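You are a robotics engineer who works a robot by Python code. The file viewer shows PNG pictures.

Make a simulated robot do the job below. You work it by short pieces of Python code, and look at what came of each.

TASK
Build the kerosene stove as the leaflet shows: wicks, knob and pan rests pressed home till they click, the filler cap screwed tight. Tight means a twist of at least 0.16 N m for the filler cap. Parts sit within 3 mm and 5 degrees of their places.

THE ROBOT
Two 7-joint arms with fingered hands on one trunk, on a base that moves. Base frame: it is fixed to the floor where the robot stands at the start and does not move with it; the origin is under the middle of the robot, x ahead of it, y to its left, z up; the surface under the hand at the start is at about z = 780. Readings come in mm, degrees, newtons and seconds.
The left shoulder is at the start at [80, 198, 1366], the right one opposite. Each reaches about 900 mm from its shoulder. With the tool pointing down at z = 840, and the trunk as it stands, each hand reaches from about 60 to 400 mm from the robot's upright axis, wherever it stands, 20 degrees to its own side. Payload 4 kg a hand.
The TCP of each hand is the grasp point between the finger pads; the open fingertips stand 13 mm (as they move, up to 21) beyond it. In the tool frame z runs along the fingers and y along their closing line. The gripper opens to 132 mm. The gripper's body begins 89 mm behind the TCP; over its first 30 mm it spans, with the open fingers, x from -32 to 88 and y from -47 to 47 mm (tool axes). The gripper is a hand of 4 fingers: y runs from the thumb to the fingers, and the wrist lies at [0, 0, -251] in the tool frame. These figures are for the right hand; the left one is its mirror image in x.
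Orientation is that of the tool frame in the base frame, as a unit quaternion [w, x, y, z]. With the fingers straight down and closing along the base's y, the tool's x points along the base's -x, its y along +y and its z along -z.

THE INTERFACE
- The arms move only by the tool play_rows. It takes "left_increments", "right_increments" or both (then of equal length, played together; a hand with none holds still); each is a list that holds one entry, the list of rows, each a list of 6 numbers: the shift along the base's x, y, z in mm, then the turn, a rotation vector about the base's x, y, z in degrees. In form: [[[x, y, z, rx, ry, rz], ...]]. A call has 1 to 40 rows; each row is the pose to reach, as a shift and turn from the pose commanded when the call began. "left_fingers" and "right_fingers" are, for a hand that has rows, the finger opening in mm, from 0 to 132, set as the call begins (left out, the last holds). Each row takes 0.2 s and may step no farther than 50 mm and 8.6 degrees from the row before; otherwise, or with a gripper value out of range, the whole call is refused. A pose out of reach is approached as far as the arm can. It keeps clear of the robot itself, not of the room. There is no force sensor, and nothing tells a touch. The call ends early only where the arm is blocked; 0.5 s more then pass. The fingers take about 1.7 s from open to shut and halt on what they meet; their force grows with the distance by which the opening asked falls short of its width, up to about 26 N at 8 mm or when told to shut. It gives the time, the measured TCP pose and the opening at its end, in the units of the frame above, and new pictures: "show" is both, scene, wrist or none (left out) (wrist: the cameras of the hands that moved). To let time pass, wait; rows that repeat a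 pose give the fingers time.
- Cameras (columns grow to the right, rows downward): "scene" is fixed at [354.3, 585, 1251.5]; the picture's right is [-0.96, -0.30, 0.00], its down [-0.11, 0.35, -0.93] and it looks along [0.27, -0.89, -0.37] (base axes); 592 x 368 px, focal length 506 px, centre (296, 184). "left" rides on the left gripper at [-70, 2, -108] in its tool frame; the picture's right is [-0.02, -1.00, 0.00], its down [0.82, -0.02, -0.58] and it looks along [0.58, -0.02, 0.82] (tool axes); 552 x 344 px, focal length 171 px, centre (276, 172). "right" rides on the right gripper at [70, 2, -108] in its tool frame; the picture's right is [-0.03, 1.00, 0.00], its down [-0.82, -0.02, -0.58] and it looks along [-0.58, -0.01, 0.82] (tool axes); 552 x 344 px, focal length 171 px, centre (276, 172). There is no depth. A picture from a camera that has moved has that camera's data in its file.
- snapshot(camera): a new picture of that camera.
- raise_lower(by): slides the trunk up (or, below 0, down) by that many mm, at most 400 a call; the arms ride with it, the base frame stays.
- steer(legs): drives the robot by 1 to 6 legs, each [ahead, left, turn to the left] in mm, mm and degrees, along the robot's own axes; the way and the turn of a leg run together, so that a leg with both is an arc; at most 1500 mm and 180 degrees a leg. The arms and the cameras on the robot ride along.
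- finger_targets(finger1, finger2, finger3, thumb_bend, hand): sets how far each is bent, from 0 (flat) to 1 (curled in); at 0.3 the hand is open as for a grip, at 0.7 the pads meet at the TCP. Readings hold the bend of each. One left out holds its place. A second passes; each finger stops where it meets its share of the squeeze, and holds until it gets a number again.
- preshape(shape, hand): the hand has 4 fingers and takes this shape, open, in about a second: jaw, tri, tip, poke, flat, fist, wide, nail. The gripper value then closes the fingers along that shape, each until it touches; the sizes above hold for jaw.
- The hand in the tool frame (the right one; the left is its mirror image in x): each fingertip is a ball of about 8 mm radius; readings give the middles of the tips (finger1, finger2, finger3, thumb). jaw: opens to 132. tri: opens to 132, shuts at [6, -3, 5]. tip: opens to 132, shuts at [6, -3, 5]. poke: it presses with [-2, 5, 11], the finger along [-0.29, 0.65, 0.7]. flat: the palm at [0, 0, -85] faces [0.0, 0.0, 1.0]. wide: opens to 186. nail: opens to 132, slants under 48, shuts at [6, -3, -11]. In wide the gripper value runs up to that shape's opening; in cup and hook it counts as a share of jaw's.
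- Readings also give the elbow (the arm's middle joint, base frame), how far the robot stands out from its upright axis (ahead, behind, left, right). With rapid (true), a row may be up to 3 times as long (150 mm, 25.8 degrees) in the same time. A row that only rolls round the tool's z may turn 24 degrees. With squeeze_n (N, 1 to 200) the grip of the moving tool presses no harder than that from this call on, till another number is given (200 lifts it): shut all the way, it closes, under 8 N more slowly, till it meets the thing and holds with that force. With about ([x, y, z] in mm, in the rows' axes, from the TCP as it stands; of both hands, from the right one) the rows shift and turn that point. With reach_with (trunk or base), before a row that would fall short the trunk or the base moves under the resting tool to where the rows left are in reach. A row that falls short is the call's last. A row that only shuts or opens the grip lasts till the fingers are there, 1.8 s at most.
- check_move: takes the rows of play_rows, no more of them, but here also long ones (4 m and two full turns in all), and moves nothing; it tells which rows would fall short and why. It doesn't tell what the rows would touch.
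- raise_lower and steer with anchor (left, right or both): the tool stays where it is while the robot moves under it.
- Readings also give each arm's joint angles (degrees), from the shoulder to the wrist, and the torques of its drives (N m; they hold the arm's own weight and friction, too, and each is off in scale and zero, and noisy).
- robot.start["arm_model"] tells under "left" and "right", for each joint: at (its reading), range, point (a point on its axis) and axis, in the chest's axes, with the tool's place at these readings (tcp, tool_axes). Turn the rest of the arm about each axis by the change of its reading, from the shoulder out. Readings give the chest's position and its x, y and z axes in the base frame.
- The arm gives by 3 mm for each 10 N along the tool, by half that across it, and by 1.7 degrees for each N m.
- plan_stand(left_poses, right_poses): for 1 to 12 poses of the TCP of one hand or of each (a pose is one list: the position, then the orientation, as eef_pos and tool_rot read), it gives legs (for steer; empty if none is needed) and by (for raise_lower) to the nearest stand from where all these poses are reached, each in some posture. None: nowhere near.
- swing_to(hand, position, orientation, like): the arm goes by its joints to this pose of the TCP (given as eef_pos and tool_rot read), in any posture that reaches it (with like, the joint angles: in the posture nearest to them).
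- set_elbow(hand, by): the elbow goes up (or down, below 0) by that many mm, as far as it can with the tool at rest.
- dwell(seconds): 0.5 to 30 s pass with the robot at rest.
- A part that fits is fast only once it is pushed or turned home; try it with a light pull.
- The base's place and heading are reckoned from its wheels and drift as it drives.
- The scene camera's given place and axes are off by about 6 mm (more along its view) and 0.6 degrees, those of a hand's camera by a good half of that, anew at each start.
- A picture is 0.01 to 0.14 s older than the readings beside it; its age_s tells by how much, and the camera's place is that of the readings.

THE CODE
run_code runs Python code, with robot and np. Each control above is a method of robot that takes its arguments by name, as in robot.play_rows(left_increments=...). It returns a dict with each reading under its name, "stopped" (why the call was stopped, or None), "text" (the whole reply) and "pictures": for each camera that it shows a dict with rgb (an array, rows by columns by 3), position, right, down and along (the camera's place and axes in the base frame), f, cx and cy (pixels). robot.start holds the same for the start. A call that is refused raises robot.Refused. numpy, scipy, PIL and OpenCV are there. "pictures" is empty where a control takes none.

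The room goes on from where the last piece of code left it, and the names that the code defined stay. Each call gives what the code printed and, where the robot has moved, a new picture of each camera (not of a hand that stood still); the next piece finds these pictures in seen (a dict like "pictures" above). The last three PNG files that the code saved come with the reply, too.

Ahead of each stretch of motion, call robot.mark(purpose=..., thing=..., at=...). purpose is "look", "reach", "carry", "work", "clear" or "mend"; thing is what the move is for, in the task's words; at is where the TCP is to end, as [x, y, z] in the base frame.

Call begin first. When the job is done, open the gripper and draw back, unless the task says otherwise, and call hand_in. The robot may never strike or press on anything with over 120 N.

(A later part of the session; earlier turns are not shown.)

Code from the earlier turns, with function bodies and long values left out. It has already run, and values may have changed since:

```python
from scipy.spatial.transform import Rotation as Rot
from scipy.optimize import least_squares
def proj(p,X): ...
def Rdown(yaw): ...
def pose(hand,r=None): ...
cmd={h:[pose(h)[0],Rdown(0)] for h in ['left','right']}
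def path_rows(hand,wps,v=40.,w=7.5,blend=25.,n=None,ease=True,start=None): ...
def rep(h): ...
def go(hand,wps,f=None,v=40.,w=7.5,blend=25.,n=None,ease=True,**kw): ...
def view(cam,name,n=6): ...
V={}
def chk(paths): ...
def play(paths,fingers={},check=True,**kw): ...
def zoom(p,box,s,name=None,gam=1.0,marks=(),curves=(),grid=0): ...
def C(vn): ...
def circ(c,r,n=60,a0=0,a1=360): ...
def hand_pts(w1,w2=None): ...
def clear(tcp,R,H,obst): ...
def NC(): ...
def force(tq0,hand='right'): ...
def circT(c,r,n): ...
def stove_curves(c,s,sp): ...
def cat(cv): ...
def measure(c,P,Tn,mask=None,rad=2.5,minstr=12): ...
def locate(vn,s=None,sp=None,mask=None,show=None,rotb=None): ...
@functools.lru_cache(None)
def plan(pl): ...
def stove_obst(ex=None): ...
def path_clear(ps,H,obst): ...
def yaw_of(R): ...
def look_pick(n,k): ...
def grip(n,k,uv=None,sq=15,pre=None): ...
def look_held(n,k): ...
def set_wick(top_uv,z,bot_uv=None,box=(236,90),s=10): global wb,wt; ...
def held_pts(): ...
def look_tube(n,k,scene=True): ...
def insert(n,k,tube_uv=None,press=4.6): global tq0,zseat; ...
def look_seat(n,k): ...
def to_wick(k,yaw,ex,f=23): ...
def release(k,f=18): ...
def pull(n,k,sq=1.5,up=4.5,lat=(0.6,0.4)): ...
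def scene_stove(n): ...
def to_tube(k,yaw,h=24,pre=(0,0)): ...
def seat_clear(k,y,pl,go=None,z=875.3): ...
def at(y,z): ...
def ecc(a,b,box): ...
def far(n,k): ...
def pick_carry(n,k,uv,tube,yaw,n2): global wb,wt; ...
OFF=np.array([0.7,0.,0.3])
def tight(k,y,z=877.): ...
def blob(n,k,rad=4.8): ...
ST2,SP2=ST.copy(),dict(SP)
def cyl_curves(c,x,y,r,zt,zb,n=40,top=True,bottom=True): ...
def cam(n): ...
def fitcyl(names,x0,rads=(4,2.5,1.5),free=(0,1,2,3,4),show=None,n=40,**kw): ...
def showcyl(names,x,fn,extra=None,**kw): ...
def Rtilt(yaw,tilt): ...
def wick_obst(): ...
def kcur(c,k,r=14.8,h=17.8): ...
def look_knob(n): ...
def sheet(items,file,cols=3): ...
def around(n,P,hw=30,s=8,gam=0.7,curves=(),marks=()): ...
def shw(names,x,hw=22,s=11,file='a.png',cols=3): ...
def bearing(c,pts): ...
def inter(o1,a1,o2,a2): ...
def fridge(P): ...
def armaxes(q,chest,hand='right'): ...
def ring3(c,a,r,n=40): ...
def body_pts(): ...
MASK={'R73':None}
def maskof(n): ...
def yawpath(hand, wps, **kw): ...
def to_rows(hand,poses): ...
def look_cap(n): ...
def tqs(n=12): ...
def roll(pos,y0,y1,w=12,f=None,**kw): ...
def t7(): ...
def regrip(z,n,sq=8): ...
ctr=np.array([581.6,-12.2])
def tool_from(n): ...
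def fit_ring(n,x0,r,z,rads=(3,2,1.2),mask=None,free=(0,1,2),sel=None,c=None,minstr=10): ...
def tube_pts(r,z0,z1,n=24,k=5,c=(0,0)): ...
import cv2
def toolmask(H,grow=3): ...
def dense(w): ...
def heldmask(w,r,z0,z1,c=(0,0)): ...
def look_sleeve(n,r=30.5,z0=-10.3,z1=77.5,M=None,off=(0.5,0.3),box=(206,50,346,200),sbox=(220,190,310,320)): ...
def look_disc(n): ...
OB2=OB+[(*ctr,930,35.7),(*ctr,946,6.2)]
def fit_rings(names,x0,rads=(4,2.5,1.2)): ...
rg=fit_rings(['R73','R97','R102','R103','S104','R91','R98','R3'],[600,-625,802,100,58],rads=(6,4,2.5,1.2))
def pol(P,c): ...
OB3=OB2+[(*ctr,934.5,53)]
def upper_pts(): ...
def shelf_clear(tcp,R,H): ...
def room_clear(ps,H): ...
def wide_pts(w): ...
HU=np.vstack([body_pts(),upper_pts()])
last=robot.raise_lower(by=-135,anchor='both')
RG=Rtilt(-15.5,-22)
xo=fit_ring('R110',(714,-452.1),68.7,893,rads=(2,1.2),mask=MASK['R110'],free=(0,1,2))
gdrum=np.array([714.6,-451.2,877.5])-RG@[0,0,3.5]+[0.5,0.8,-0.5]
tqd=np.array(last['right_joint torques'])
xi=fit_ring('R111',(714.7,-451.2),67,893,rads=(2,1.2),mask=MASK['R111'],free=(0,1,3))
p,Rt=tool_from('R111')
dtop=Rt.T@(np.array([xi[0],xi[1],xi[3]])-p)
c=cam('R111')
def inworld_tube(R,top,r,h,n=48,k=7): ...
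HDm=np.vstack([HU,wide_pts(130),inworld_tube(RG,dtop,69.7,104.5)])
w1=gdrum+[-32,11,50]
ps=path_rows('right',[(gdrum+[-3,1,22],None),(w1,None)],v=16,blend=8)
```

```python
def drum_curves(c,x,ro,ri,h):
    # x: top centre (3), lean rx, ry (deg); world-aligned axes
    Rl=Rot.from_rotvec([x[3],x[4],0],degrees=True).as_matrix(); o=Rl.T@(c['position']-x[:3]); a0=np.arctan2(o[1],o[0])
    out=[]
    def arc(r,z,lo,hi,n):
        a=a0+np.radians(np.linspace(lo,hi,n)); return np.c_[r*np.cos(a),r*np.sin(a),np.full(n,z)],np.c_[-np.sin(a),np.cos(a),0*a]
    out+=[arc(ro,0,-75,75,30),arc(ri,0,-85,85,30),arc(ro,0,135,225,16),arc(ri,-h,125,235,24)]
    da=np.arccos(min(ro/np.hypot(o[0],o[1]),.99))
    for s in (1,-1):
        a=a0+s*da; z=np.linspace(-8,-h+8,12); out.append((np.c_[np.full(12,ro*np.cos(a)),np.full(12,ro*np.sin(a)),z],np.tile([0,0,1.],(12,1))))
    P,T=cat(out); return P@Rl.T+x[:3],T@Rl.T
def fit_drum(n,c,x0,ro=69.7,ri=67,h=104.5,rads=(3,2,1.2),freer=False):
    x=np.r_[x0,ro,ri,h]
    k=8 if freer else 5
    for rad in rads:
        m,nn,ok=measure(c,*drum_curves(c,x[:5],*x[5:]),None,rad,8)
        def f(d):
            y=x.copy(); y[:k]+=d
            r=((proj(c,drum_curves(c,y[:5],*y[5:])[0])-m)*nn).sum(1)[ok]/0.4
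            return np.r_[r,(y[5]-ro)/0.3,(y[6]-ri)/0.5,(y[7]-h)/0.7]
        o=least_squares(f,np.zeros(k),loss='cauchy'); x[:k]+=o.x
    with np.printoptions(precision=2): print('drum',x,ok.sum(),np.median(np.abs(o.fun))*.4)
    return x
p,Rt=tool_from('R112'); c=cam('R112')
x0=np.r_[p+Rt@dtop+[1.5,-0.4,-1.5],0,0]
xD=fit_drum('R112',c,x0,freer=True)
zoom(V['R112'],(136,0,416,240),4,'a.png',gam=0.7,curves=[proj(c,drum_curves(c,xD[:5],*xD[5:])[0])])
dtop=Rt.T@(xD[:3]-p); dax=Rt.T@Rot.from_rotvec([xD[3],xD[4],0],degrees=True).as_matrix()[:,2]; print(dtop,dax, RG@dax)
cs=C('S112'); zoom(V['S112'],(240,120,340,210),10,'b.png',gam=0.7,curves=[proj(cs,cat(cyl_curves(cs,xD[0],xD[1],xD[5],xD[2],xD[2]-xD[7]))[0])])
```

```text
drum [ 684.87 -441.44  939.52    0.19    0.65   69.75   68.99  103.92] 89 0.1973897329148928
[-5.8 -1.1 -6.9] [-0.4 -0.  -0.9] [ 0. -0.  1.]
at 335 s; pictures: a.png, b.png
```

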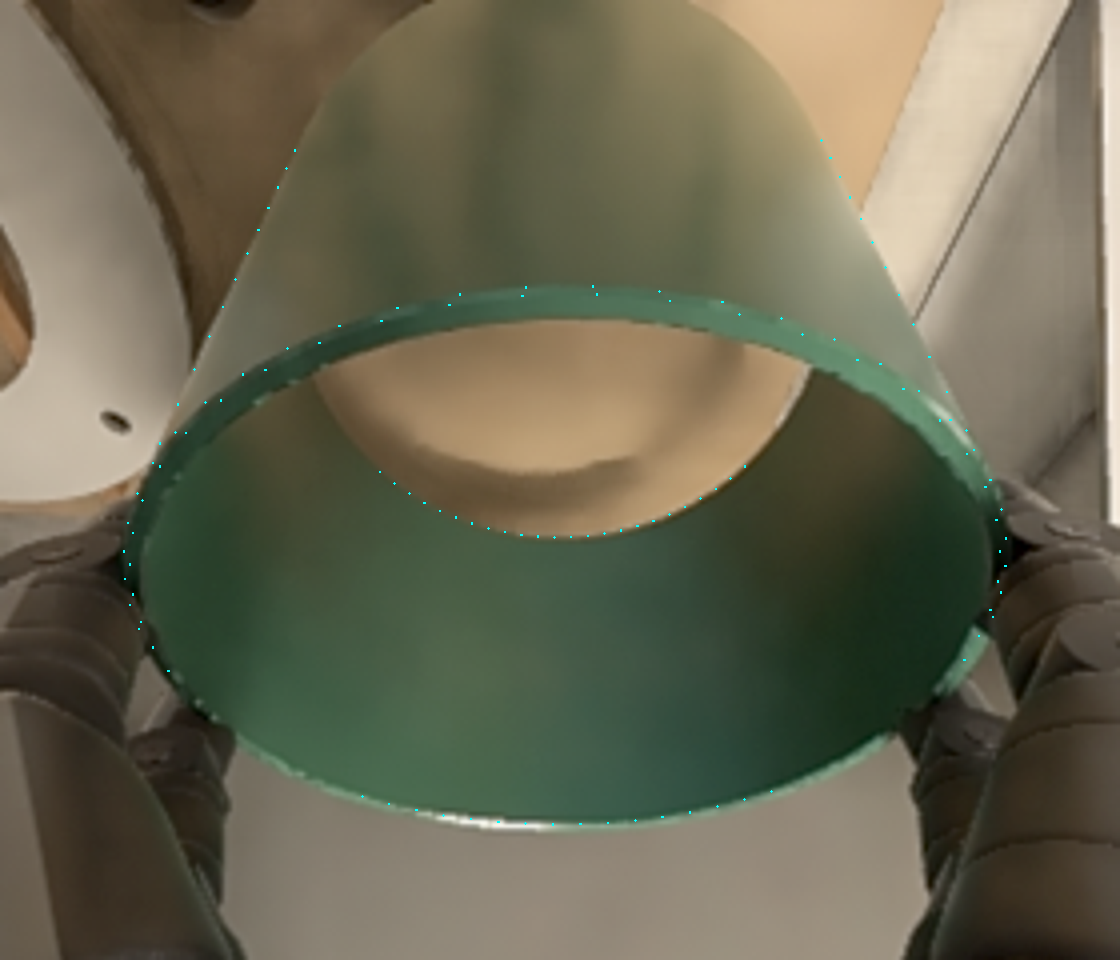

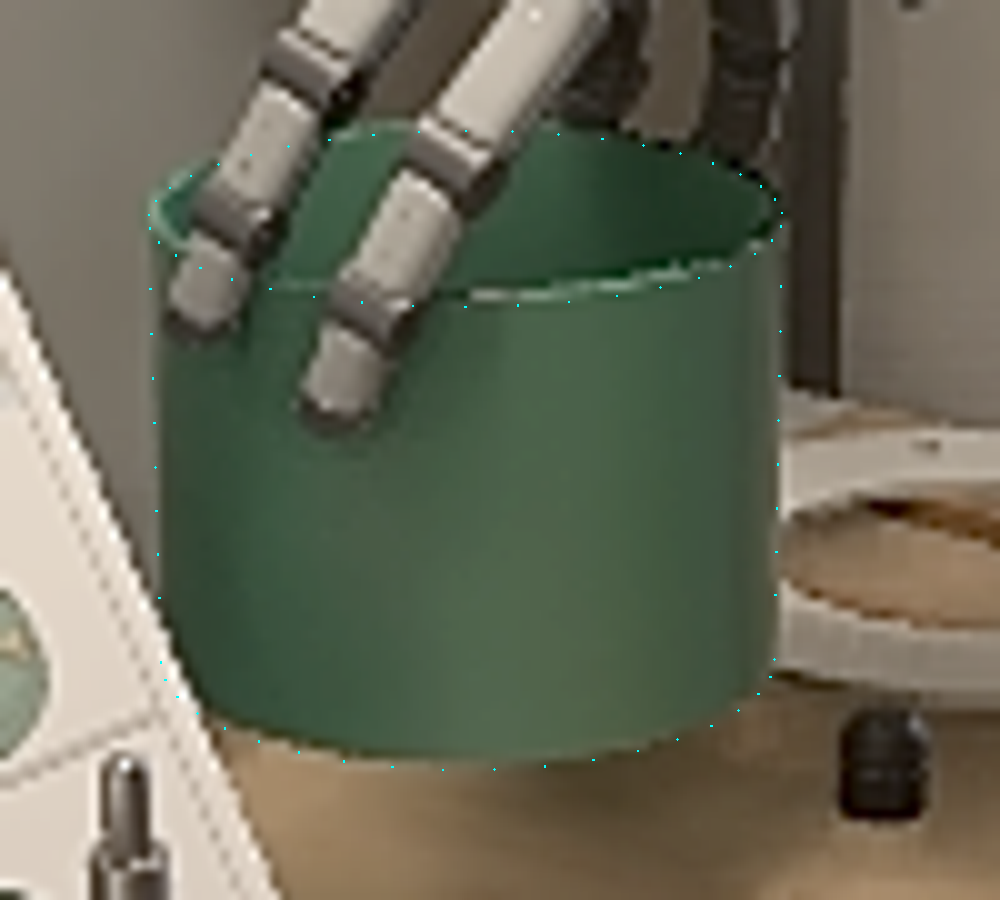

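```python
dmid=RG@dtop; print(dmid)
tgx=np.r_[ctr-dmid[:2]-[0.6,0.0]+[0.4,-0.1],0]
zlow=860+104-dmid[2]
ps=path_rows('right',[(np.array([630,-420,990.]),None),(np.array([585,-320,1055.]),None),(np.array([576,-170,1074.]),None),(tgx+[0,0,1074],None),(tgx+[0,0,1040],None)],v=38,blend=14)
ps+=path_rows('right',[(tgx+[0,0,zlow],None)],v=18,start=ps[-1])
HDm=np.vstack([HU,wide_pts(130),inworld_tube(RG,dtop,69.7,104.5,72,10)])
print(len(ps),tgx,zlow,room_clear(ps,HDm),path_clear(ps,HDm,OB3),[path_clear([x],HDm,OB3) for x in ps[:0]])
print([round(clear(p+OFF,R,HDm,OB3),1) for p,R in ps])
print(chk({'right':ps}))
```

```text
[ 2.4 -1.9  8.6]
24 [579.  -10.4   0. ] 955.3800588480937 [ 44.9 288.7  52.6] 8.1 []
[np.float64(256.3), np.float64(242.6), np.float64(229.8), np.float64(206.8), np.float64(185.3), np.float64(168.5), np.float64(150.1), np.float64(117.0), np.float64(84.2), np.float64(53.2), np.float64(28.7), np.float64(22.8), np.float64(24.5), np.float64(22.4), np.float64(22.2), np.float64(10.9), np.float64(9.2), np.float64(8.1), np.float64(8.1), np.float64(8.1), np.float64(8.1), np.float64(8.1), np.float64(8.1), np.float64(8.1)]
every row is in reach
right fingertips at the last pose, as now bent (base frame): [[585.0, 63.0, 945.0], [617.0, 55.0, 959.0], [578.0, -88.0, 959.0], [545.0, -78.0, 945.0]]
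at 335 s; pictures: scene
```

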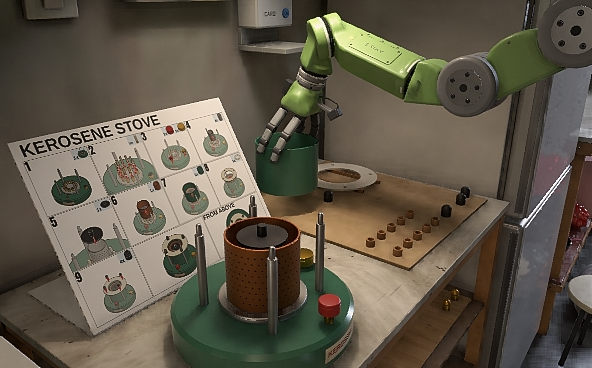

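```python
play({'right':ps})
view('right','R113'); view('scene','S113'); tq0=np.array(last['right_joint torques'])
MDr=(toolmask(wide_pts(130),5)).astype(np.uint8); uv=proj(NC(),inworld_tube(RG,dtop,72,104.5,60,2)[:,:3]); cv2.fillConvexPoly(MDr,cv2.convexHull(uv.astype(np.int32)),1); MDr=MDr>0
def look_drum(n):
    p,Rt,c=locate(n,mask=MDr); cs=C('S'+n[1:])
    x=fit_drum(n,c,np.r_[p+Rt@dtop+[0,0,0],0.2,0.5],ro=69.4,ri=66.7,h=104,rads=(2,1.5,1.2))
    Rl=Rot.from_rotvec([x[3],x[4],0],degrees=True).as_matrix(); print('bottom',x[:3]+Rl@[0,0,-104],force(tq0))
    zoom(V[n],(76,0,476,260),3,'a.png',gam=0.7,curves=[proj(c,drum_curves(c,x[:5],*x[5:])[0]),(proj(c,cat(stove_curves(c,ST2,SP2))[0]),(255,0,255))])
    zoom(V['S'+n[1:]],(200,195,330,345),7,'b.png',gam=0.7,curves=[proj(cs,cat(cyl_curves(cs,*ctr,69.4,x[2],x[2]-104,n=60))[0])])
    return x
xD=look_drum('R113')
```

```text
right t=339.8 pos [580.6  -9.1 956.1] err [1.6 1.3 0.7] roterr [-0.15, 0.04, 0.02] w 129.5
R113 e [-0.15  1.11  0.32  0.03  0.02 -0.67] n 59 med 0.11 tool [579.52  -9.96 957.4 ] tool-cmd [0.53 0.49 2.02]
drum [581.83 -11.63 966.67   0.23   0.91  69.4   66.7  104.  ] 76 0.2594067025196409
bottom [580.2 -11.2 862.7] (array([0., 0., 0.]), -0.0)
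at 340 s; pictures: scene, right, a.png, b.png
```

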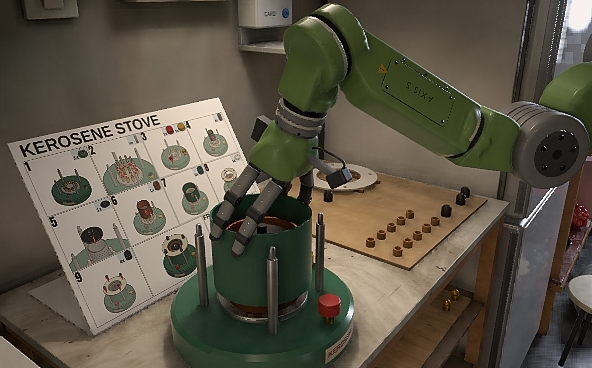

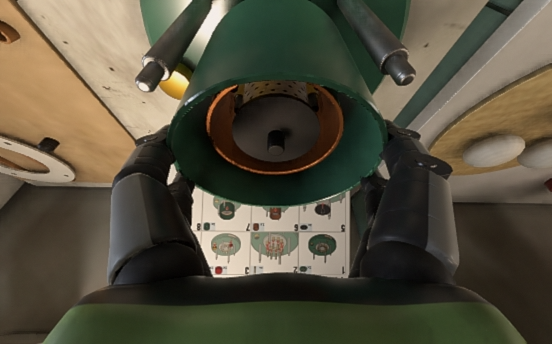

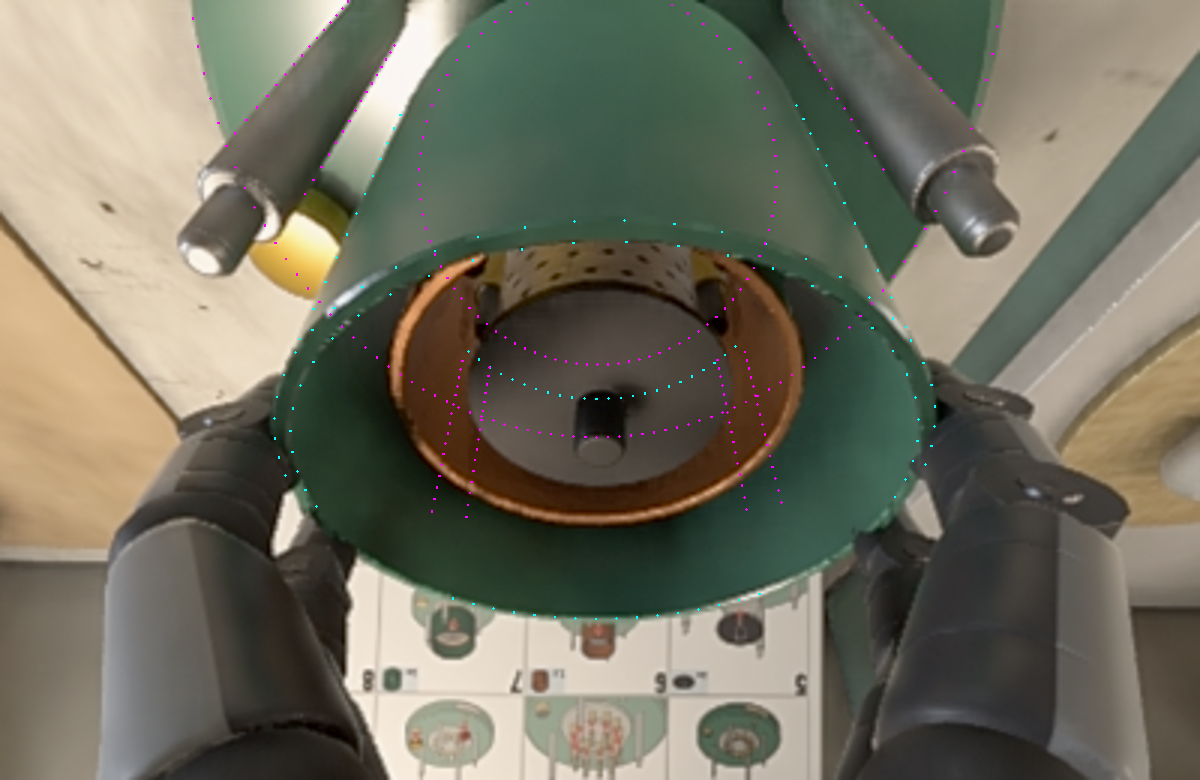

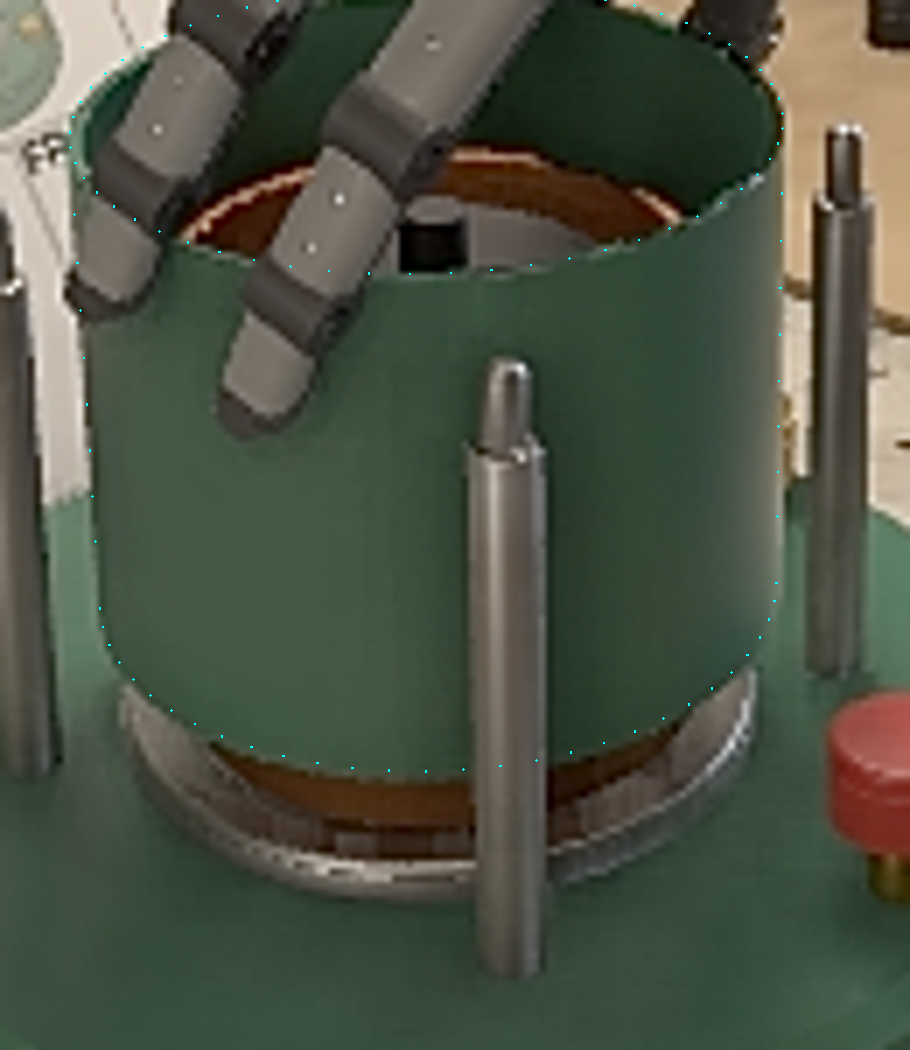

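```python
RG2=Rot.from_rotvec([-0.15,-0.6,0],degrees=True).as_matrix()@RG
p0=cmd['right'][0].copy(); t1=p0+[0,-0.5,0]
robot.mark(purpose='carry',thing='drum',at=[t1[0],t1[1],923.5])
go('right',[(t1+[0,0,-14],RG2),(t1+[0,0,-27],RG2)],v=7,blend=3)
F=force(tq0); print(F)
if F[1]<3.5: go('right',[(t1+[0,0,-32.3],RG2)],v=4)
view('right','R114'); view('scene','S114'); xD=look_drum('R114')
```

```text
right t=341.2 pos [578.4  -9.9 929.8] err [-0.6  1.   1.4] roterr [-0.02, 0.28, -0.1] w 129.5
(array([-1.6, -1.5,  0.9]), -0.24923145740375754)
right t=342.2 pos [580.4  -9.9 925.2] err [1.4 1.  2.1] roterr [-0.02, 0.28, -0.1] w 129.5
R114 e [-0.13  2.    0.21 -0.11  0.08 -0.61] n 71 med 0.11 tool [579.99  -9.7  925.67] tool-cmd [1.   1.25 2.59]
drum [582.23 -11.12 935.22  -0.17   0.48  69.4   66.7  104.  ] 83 0.3336017869455587
bottom [581.4 -11.4 831.2] (array([-0.5, -1. ,  2.6]), 2.0193948814418556)
at 342 s; pictures: scene, right, a.png, b.png
```

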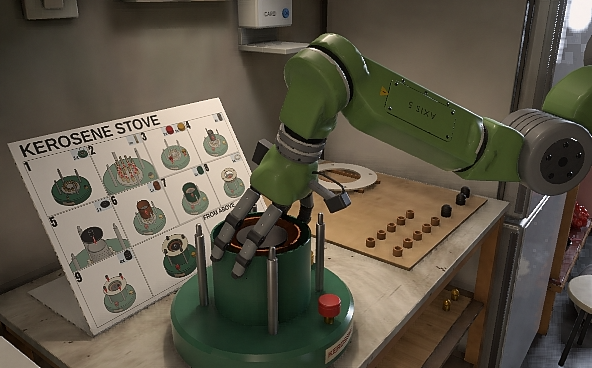

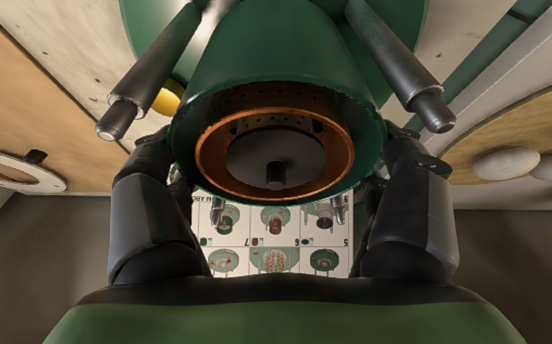

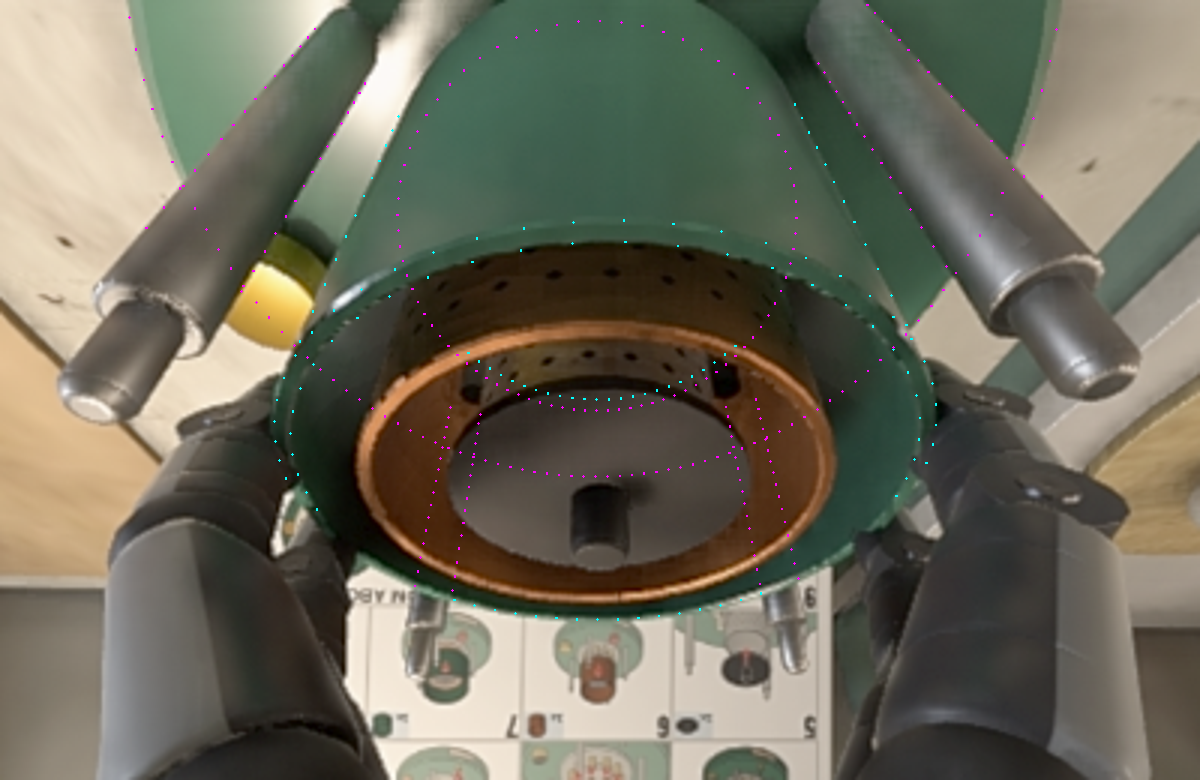

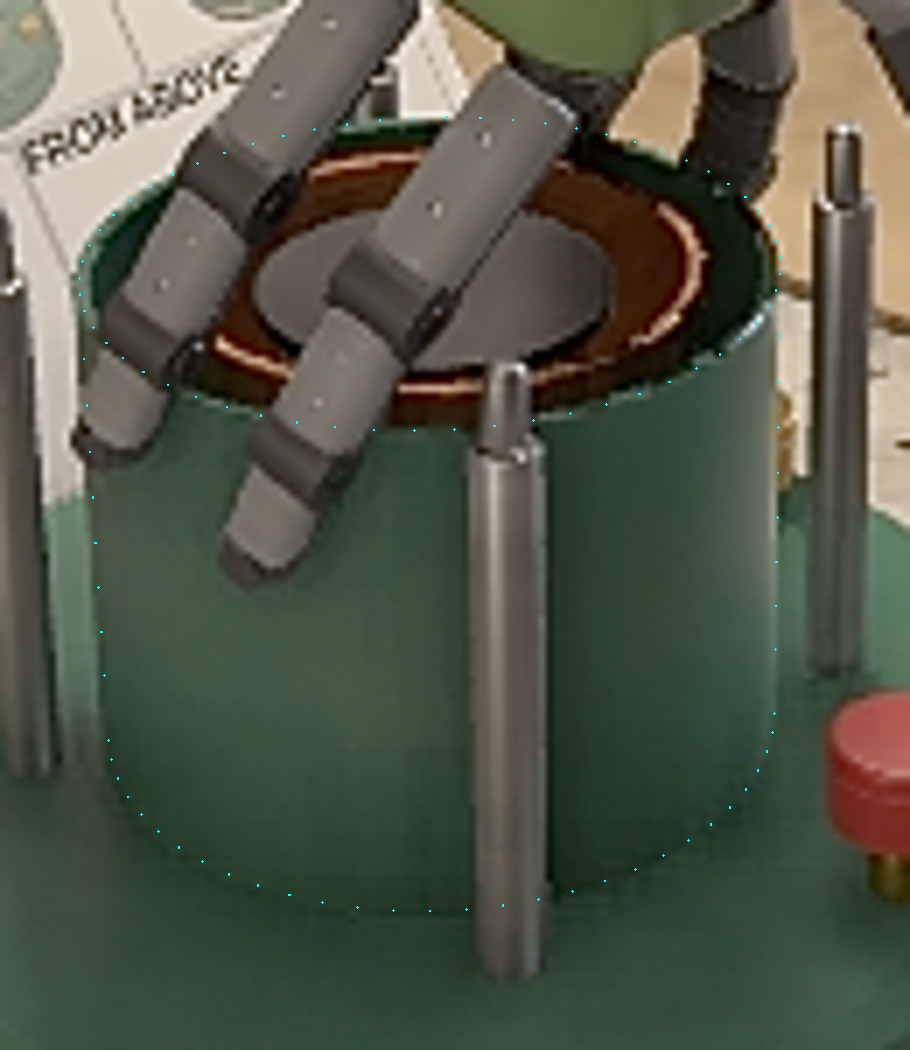

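```python
view('left','L115',2); zoom(V['L115'],(0,0,552,344),2,'a.png',gam=0.8)
sheet([around('R98',[535,-607,800],60,8),around('R73',[535,-607,800],60,8)],'b.png',2)
```

```text
at 342 s; pictures: a.png, b.png
```

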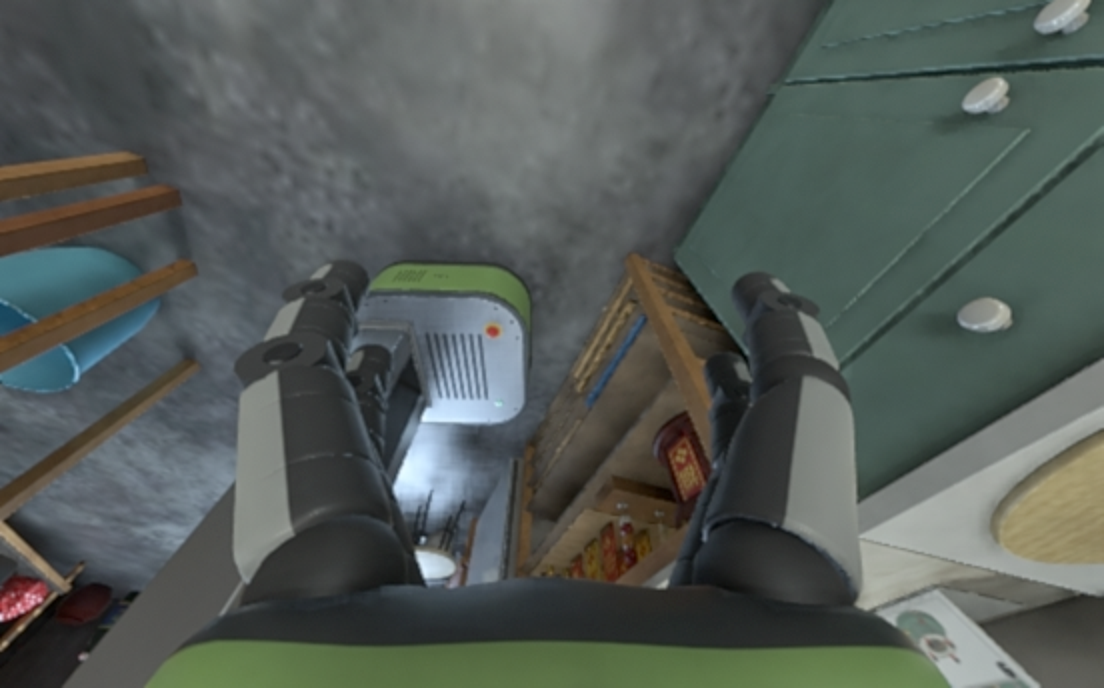

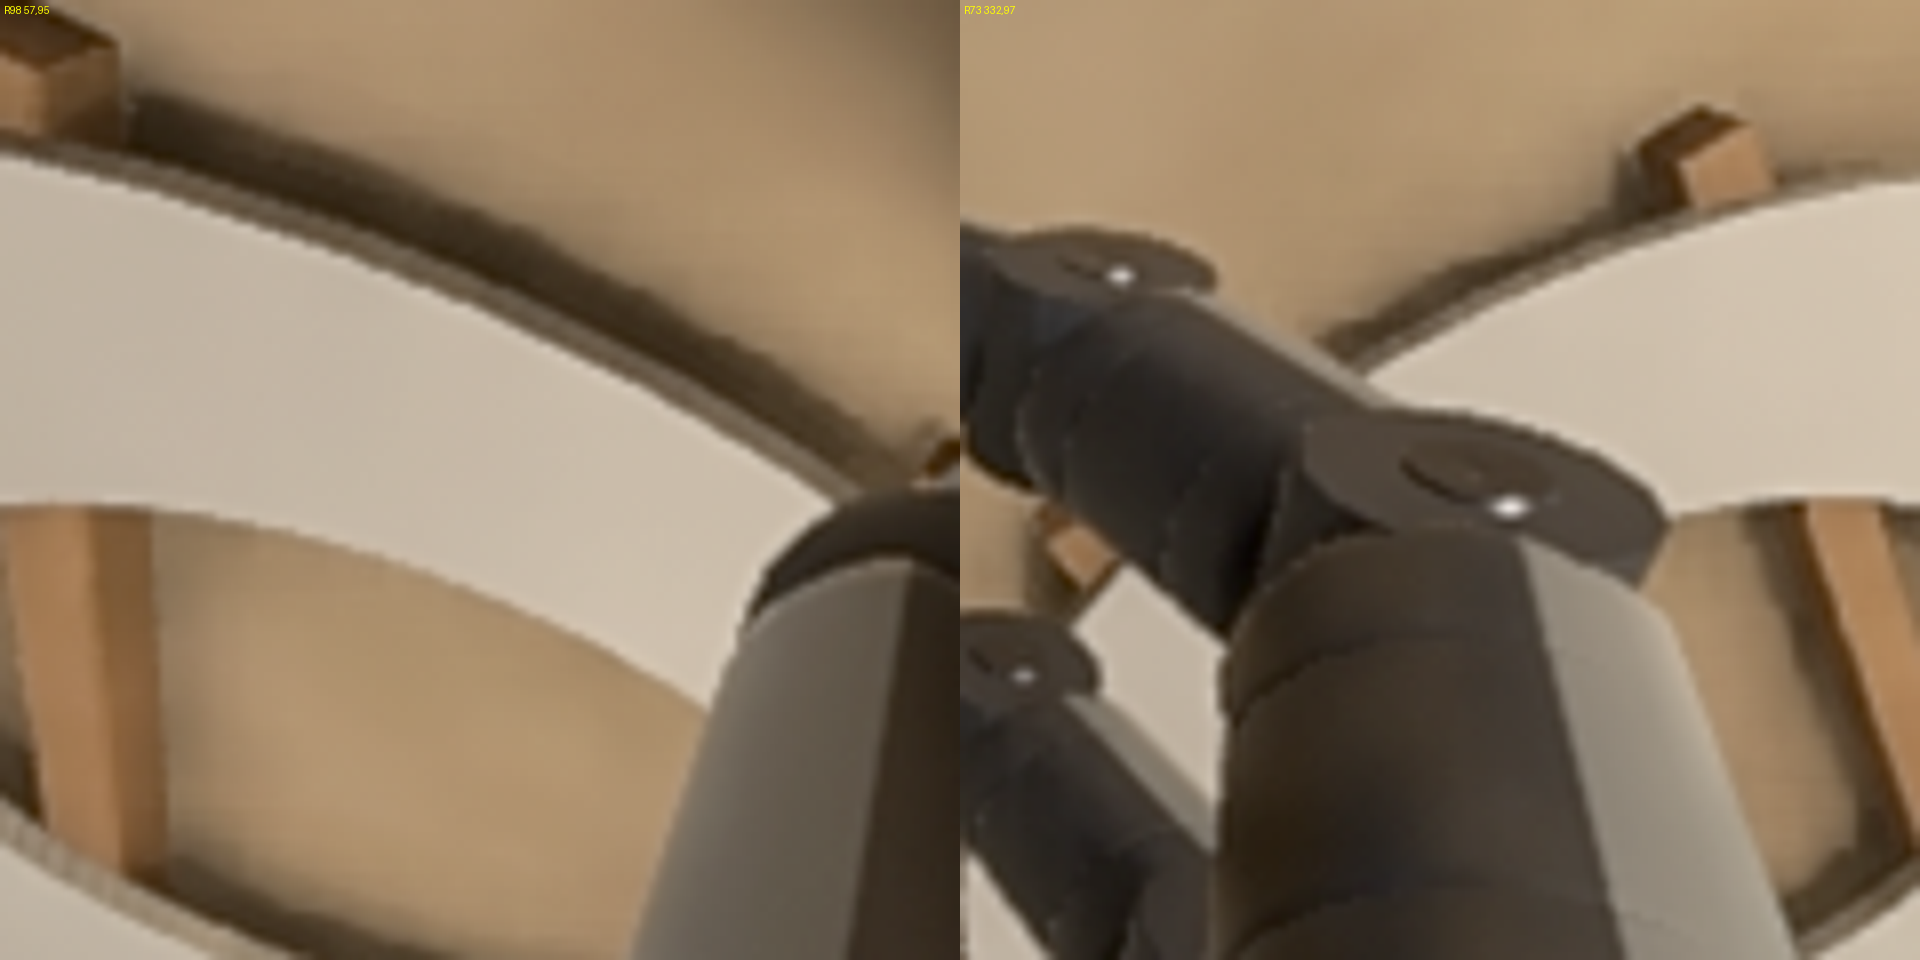

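```python
robot.mark(purpose='clear',thing='drum',at=list(cmd['right'][0]+[0,0,65]))
p0=cmd['right'][0]+[0.3,0.3,1.6]
go('right',[(p0,None)],f=156,n=1)
if last['right_gripper_width']<148: go('right',[(p0,None)],n=1)
view('right','R116'); view('scene','S116')
OB4=OB3+[(*ctr,936,69.5)]
ps=path_rows('right',[(p0+[-3,0,62],None)],v=30)
Hw=np.vstack([HU,wide_pts(156)]); print(path_clear(ps,Hw,OB2),last['right_gripper_width'])
assert path_clear(ps,Hw,OB2)>5 and last['right_gripper_width']>148
play({'right':ps})
phi=158.6; RR=Rdown(phi-90); u=np.array([np.cos(np.radians(phi)),np.sin(np.radians(phi)),0])
gring=np.r_[rg[:2],805.7]+76.7*u
ps=path_rows('right',[(np.array([560,-140,995.]),Rtilt(0,-14)),(np.array([530,-480,960.]),Rdown(55)),(np.r_[gring[:2],945],RR)],v=42,blend=25)
print(len(ps),path_clear(ps,Hw,OB4),room_clear(ps,Hw),gring); print(chk({'right':ps}))
```

```text
right t=343.6 pos [580.3 -12.4 927. ] err [ 1.  -1.8  2.3] roterr [0.07, 0.15, -0.07] w 156.4
10.1 156.4
right t=344.8 pos [578.9 -11.8 987.8] err [ 2.6 -1.2  1.1] roterr [0.07, 0.15, -0.07] w 158.3
16 36.5 [ 73.5  74.4 149.6] [ 535.3 -607.   805.7]
every row is in reach
right fingertips at the last pose, as now bent (base frame): [[450.0, -592.0, 948.0], [463.0, -559.0, 948.0], [623.0, -622.0, 949.0], [609.0, -656.0, 948.0]]
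at 345 s; pictures: scene, right
```

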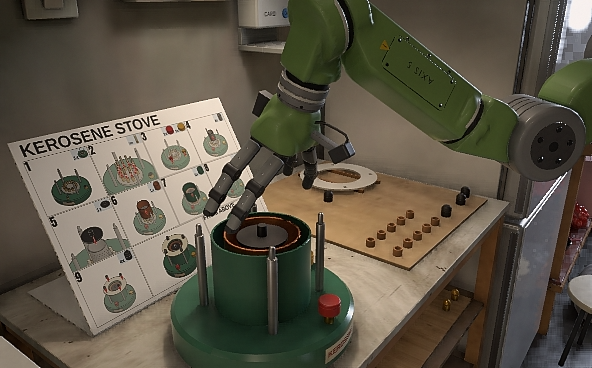

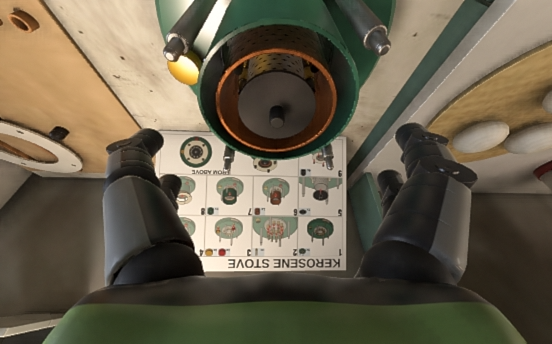

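```python
view('right','R117')
ps=path_rows('right',[(np.array([562,-110,1004.]),Rtilt(-2,-15)),(np.array([530,-480,960.]),Rdown(55)),(np.r_[gring[:2],945],RR)],v=42,blend=25)
print(path_clear(ps,np.vstack([HU,hand_pts(58)]),OB4),path_clear(ps,np.vstack([HU,hand_pts(110)]),OB4),room_clear(ps,Hw))
robot.mark(purpose='reach',thing='top ring',at=list(gring))
play({'right':ps},{'right':60})
z0=last['chest position'][2]; print(z0, last['right_joint torques'])
assert np.linalg.norm(pose('right')[0]-cmd['right'][0])<4
last=robot.raise_lower(by=-85)
print(last['chest position'],last['stopped'],[l for l in last['text'].split('\n') if 'reach' in l or 'block' in l])
for h in ('right','left'): cmd[h][0]=cmd[h][0]+[0,0,-85]; rep(h)
view('right','R118'); view('scene','S118'); MASK['R118']=heldmask(60,0,0,0); MASK['S118']=None
rg2=fit_rings(['R118'],rg,rads=(3,2,1.2))
c=cam('R118'); print(tool_from('R118')[0]-cmd['right'][0])
zoom(V['R118'],(0,0,552,280),2.8,'a.png',gam=0.8,curves=[proj(c,circ(rg[:3],rg[3],120)),proj(c,circ(rg[:3],rg[4],80))]+[(proj(c,circ(rg[:3]+84.5*np.array([np.cos(a),np.sin(a),0]),4.7,16)),(255,0,255)) for a in np.radians(23.6+90*np.arange(4))])
```

```text
29.1 32.2 [ 73.5  74.4 149.4]
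right t=349.2 pos [ 536.8 -606.1  948.4] err [1.5 0.9 3.4] roterr [-0.06, 0.09, 0.21] w 59.9
1337.7 [-0.37, 14.76, 17.19, 5.03, -0.26, -0.25, 0.05]
[2.0, -1.8, 1251.1] None []
right t=350.9 pos [ 537.3 -606.   863.1] err [2.  1.  3.1] roterr [0.0, 0.0, 0.21] w 59.9
left t=350.9 pos [280.6 526.8 776.2] err [ 0.  -1.8  2.7] roterr [0.08, 0.08, 0.0] w 131.7
[1308.1 -387.6 -489.9  857.9  495. ] 0.10074595570453115 [np.int64(102)]
[1.7 0.3 4. ]
at 351 s; pictures: scene, right, left, a.png
```

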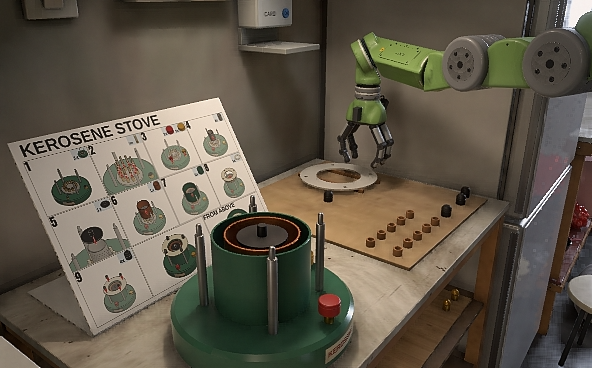

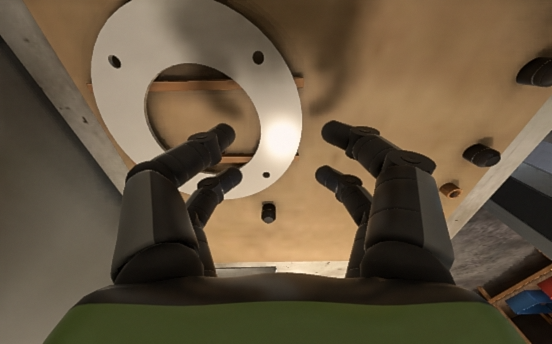

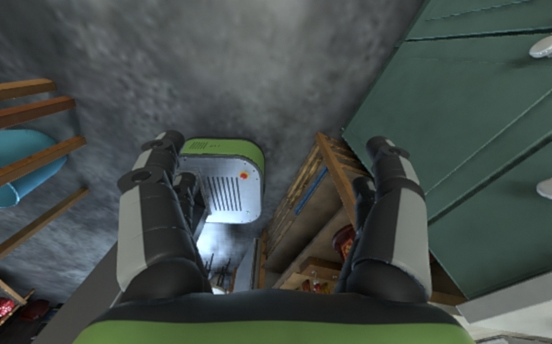

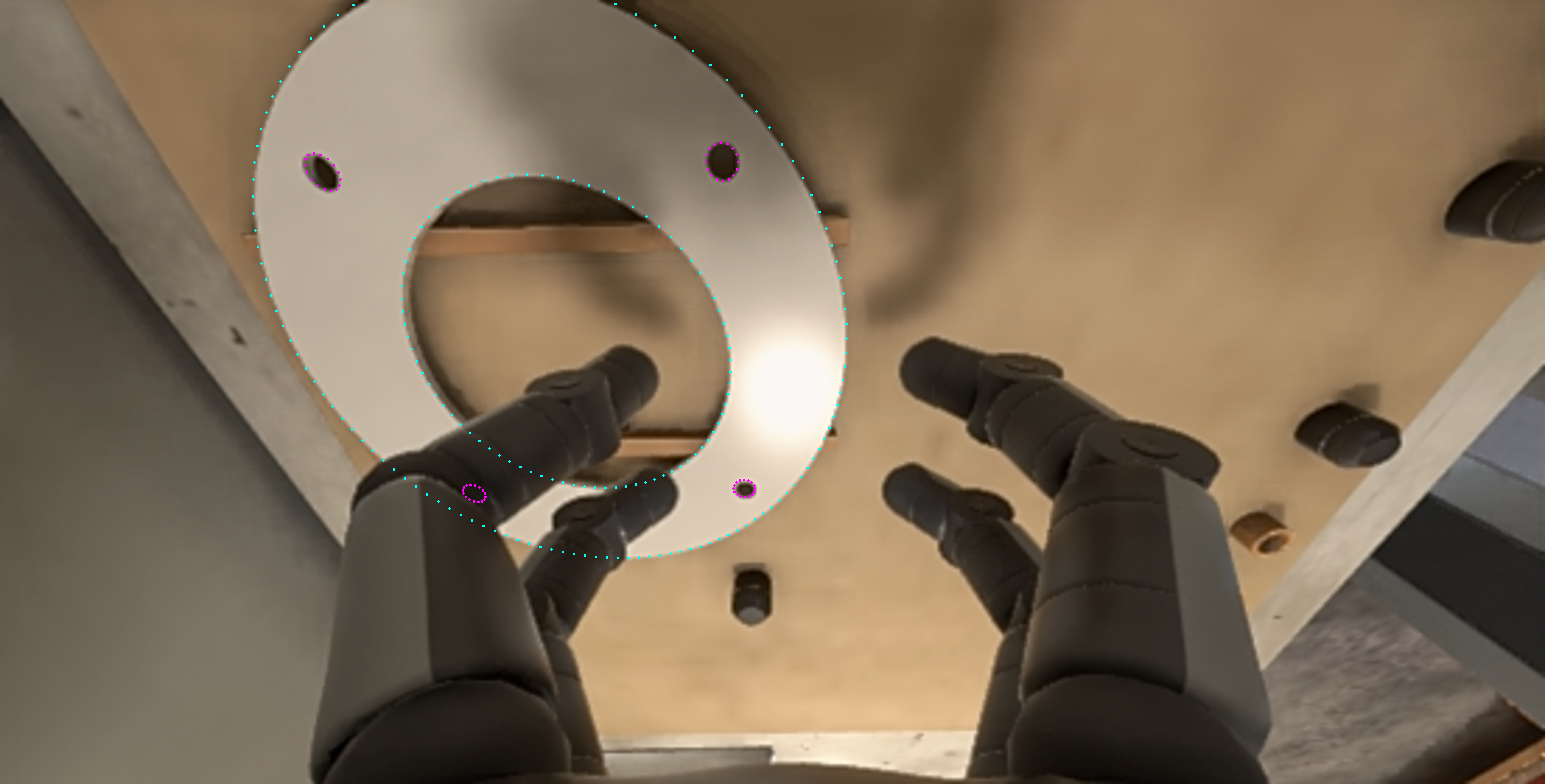

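```python
def ring_curves(x,ro=100.4,ri=57.9,holes=True):
    Rl=Rot.from_rotvec([x[3],x[4],0],degrees=True).as_matrix()
    cs_=[circT(np.zeros(3),ro,120),circT(np.zeros(3),ri,70)]
    if holes: cs_+=[circT(RH*np.array([np.cos(a),np.sin(a),0]),4.6,12) for a in np.radians(x[5]+90*np.arange(4))]
    P,T=cat(cs_); return P@Rl.T+x[:3],T@Rl.T
RH=84.7
def fit_ring6(n,c,x0,mask,rads=(3,2,1.2),free=(0,1,2,3,4,5)):
    x=np.array(x0,float); free=list(free)
    for rad in rads:
        m,nn,ok=measure(c,*ring_curves(x),mask,rad,14)
        def f(d):
            y=x.copy(); y[free]+=d
            return ((proj(c,ring_curves(y)[0])-m)*nn).sum(1)[ok]/0.3
        o=least_squares(f,np.zeros(len(free)),loss='cauchy'); x[free]+=o.x
    with np.printoptions(precision=2): print('ring',x,ok.sum(),round(np.median(np.abs(o.fun))*.3,2))
    return x
xr=fit_ring6('R118',cam('R118'),[*rg[:3],0,0,23.6],MASK['R118'],free=(0,1,2,5))
p,Rt=tool_from('R118'); offr=p-cmd['right'][0]
tg=np.r_[xr[:2],xr[2]+4.0]+76.7*u-offr+[0,0,0.8]
print(offr,tg)
go('right',[(tg,None)],v=20)
view('right','R119'); view('scene','S119'); MASK['R119']=heldmask(60,0,0,0)
xr=fit_ring6('R119',cam('R119'),xr,MASK['R119'],free=(0,1,2,5)); p,Rt=tool_from('R119'); print('ring top centre in tool',Rt.T@(xr[:3]-p),last['right_fingertips'],last['right_joint angles'])
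c=cam('R119'); zoom(V['R119'],(0,0,452,280),3,'a.png',gam=0.8,curves=[proj(c,ring_curves(xr)[0])])
zoom(V['S119'],(325,150,405,210),12,'b.png',gam=0.7)
```

```text
ring [ 607.04 -634.42  801.1     0.      0.     23.73] 162 0.1
[1.7 0.3 4. ] [ 533.9 -606.7  802. ]
right t=352.1 pos [ 534.3 -606.1  805.5] err [0.4 0.6 3.5] roterr [0.03, 0.16, 0.21] w 59.9
ring [ 607.65 -635.26  800.52    0.      0.     23.57] 145 0.19
ring top centre in tool [ -0.3 -78.3   4. ] [[17.4, 38.1, 4.5], [-17.5, 38.3, 4.5], [-17.8, -38.1, 6.1], [18.1, -37.9, 5.0]] [42.0, 57.9, 5.4, 22.0, 147.7, 103.0, -52.9]
at 352 s; pictures: scene, right, a.png, b.png
```

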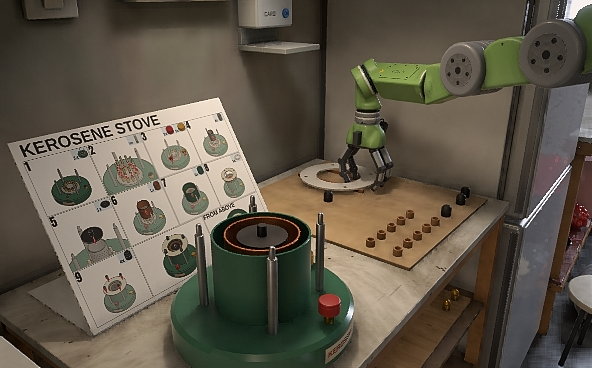

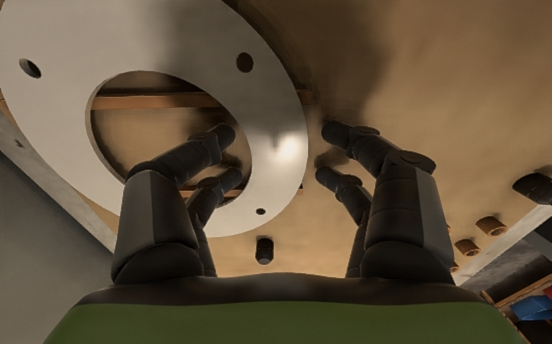

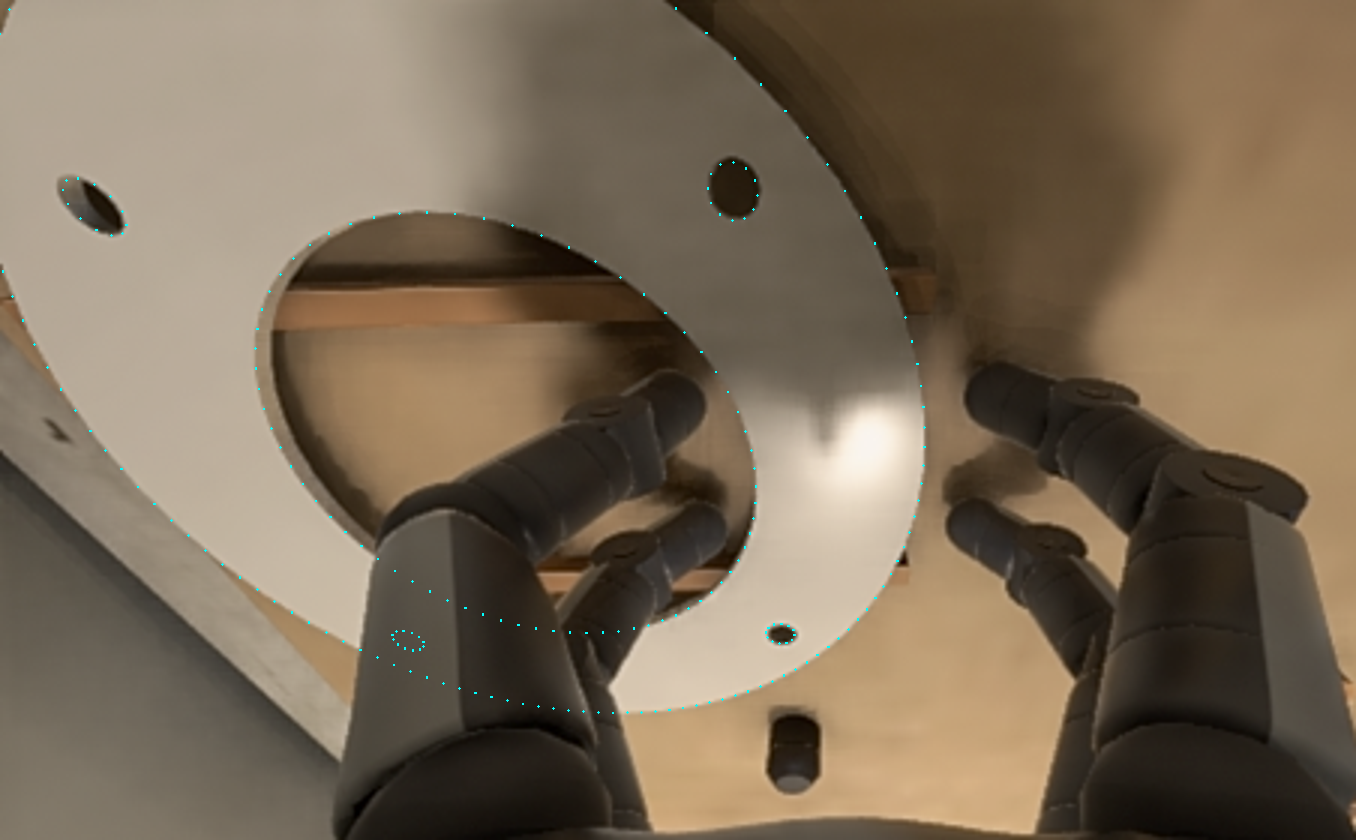

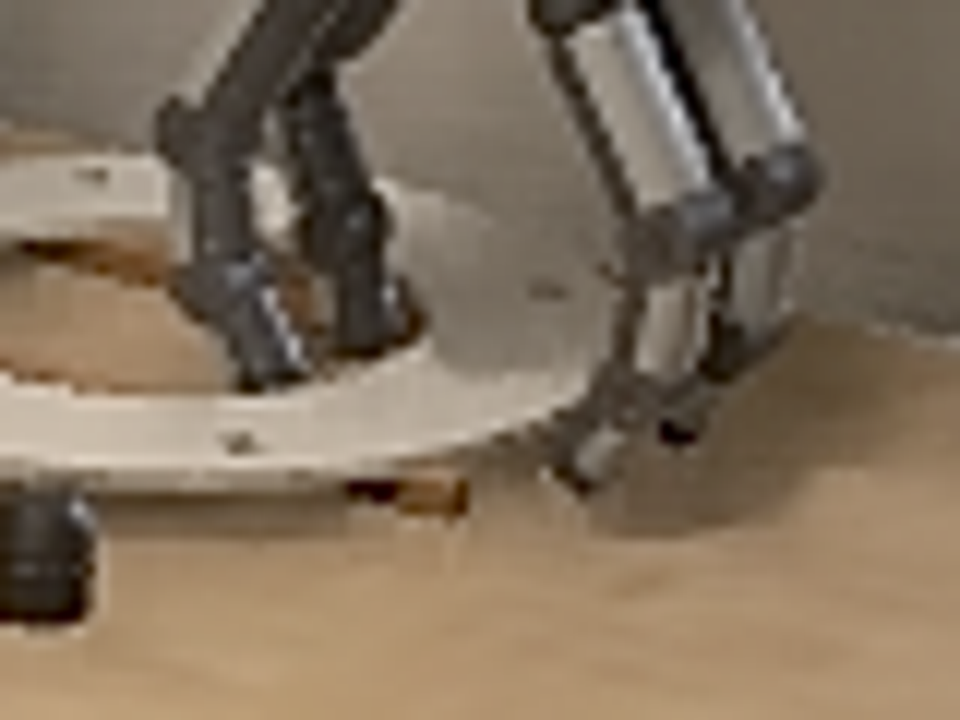

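```python
tg=cmd['right'][0].copy()
go('right',[(tg,None)],f=0,n=1,squeeze_n=24)
ft=np.array(last['right_fingertips']); print(ft)
if ft[0,1]-ft[3,1]>58: go('right',[(tg,None)],n=2); print(last['right_fingertips'])
view('right','R120'); MR=heldmask(38,0,0,0)
xr=fit_ring6('R120',cam('R120'),xr,MR); p,Rt=tool_from('R120'); print('ring top centre in tool',Rt.T@(xr[:3]-p))
tqr=np.array(last['right_joint torques'])
robot.mark(purpose='carry',thing='top ring',at=[507.7,8.4,968])
go('right',[(tg+[-2,1,26],None)],v=10)
view('right','R121'); view('scene','S121')
xr2=fit_ring6('R121',cam('R121'),xr+[-2,1,25,0,0,0],MR,rads=(5,3,2,1.2)); p,Rt=tool_from('R121'); print('ring top centre in tool',Rt.T@(xr2[:3]-p),force(tqr),last['right_fingertips'])
c=cam('R121'); zoom(V['R121'],(0,0,452,280),3,'a.png',gam=0.8,curves=[proj(c,ring_curves(xr2)[0])])
zoom(V['S121'],(290,140,410,210),9,'b.png',gam=0.7,curves=[proj(C('S121'),ring_curves(xr2)[0])])
```

```text
right t=354.1 pos [ 534.2 -605.9  805.3] err [0.3 0.8 3.4] roterr [-0.06, 0.09, 0.21] w 38.5
[[ 17.7  26.8   4.9]
 [-18.2  25.7   5.2]
 [-18.3 -26.7   5.2]
 [ 17.6 -26.1   5.1]]
ring [ 605.95 -633.73  800.71    0.14    0.27   23.72] 130 0.1
ring top centre in tool [ -1.  -76.3   3.7]
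right t=355.7 pos [ 533.1 -604.   830.8] err [1.2 1.7 2.9] roterr [-0.0, 0.41, 0.12] w 38.3
ring [ 604.91 -630.66  825.13    1.09    1.57   23.76] 127 0.16
ring top centre in tool [ -0.7 -76.3   5.4] (array([ 0. ,  0.5, -0.9]), -1.2170736890185505) [[17.5, 26.4, 4.5], [-17.7, 26.1, 3.8], [-18.3, -26.7, 5.2], [17.7, -26.7, 4.4]]
at 356 s; pictures: scene, right, a.png, b.png
```

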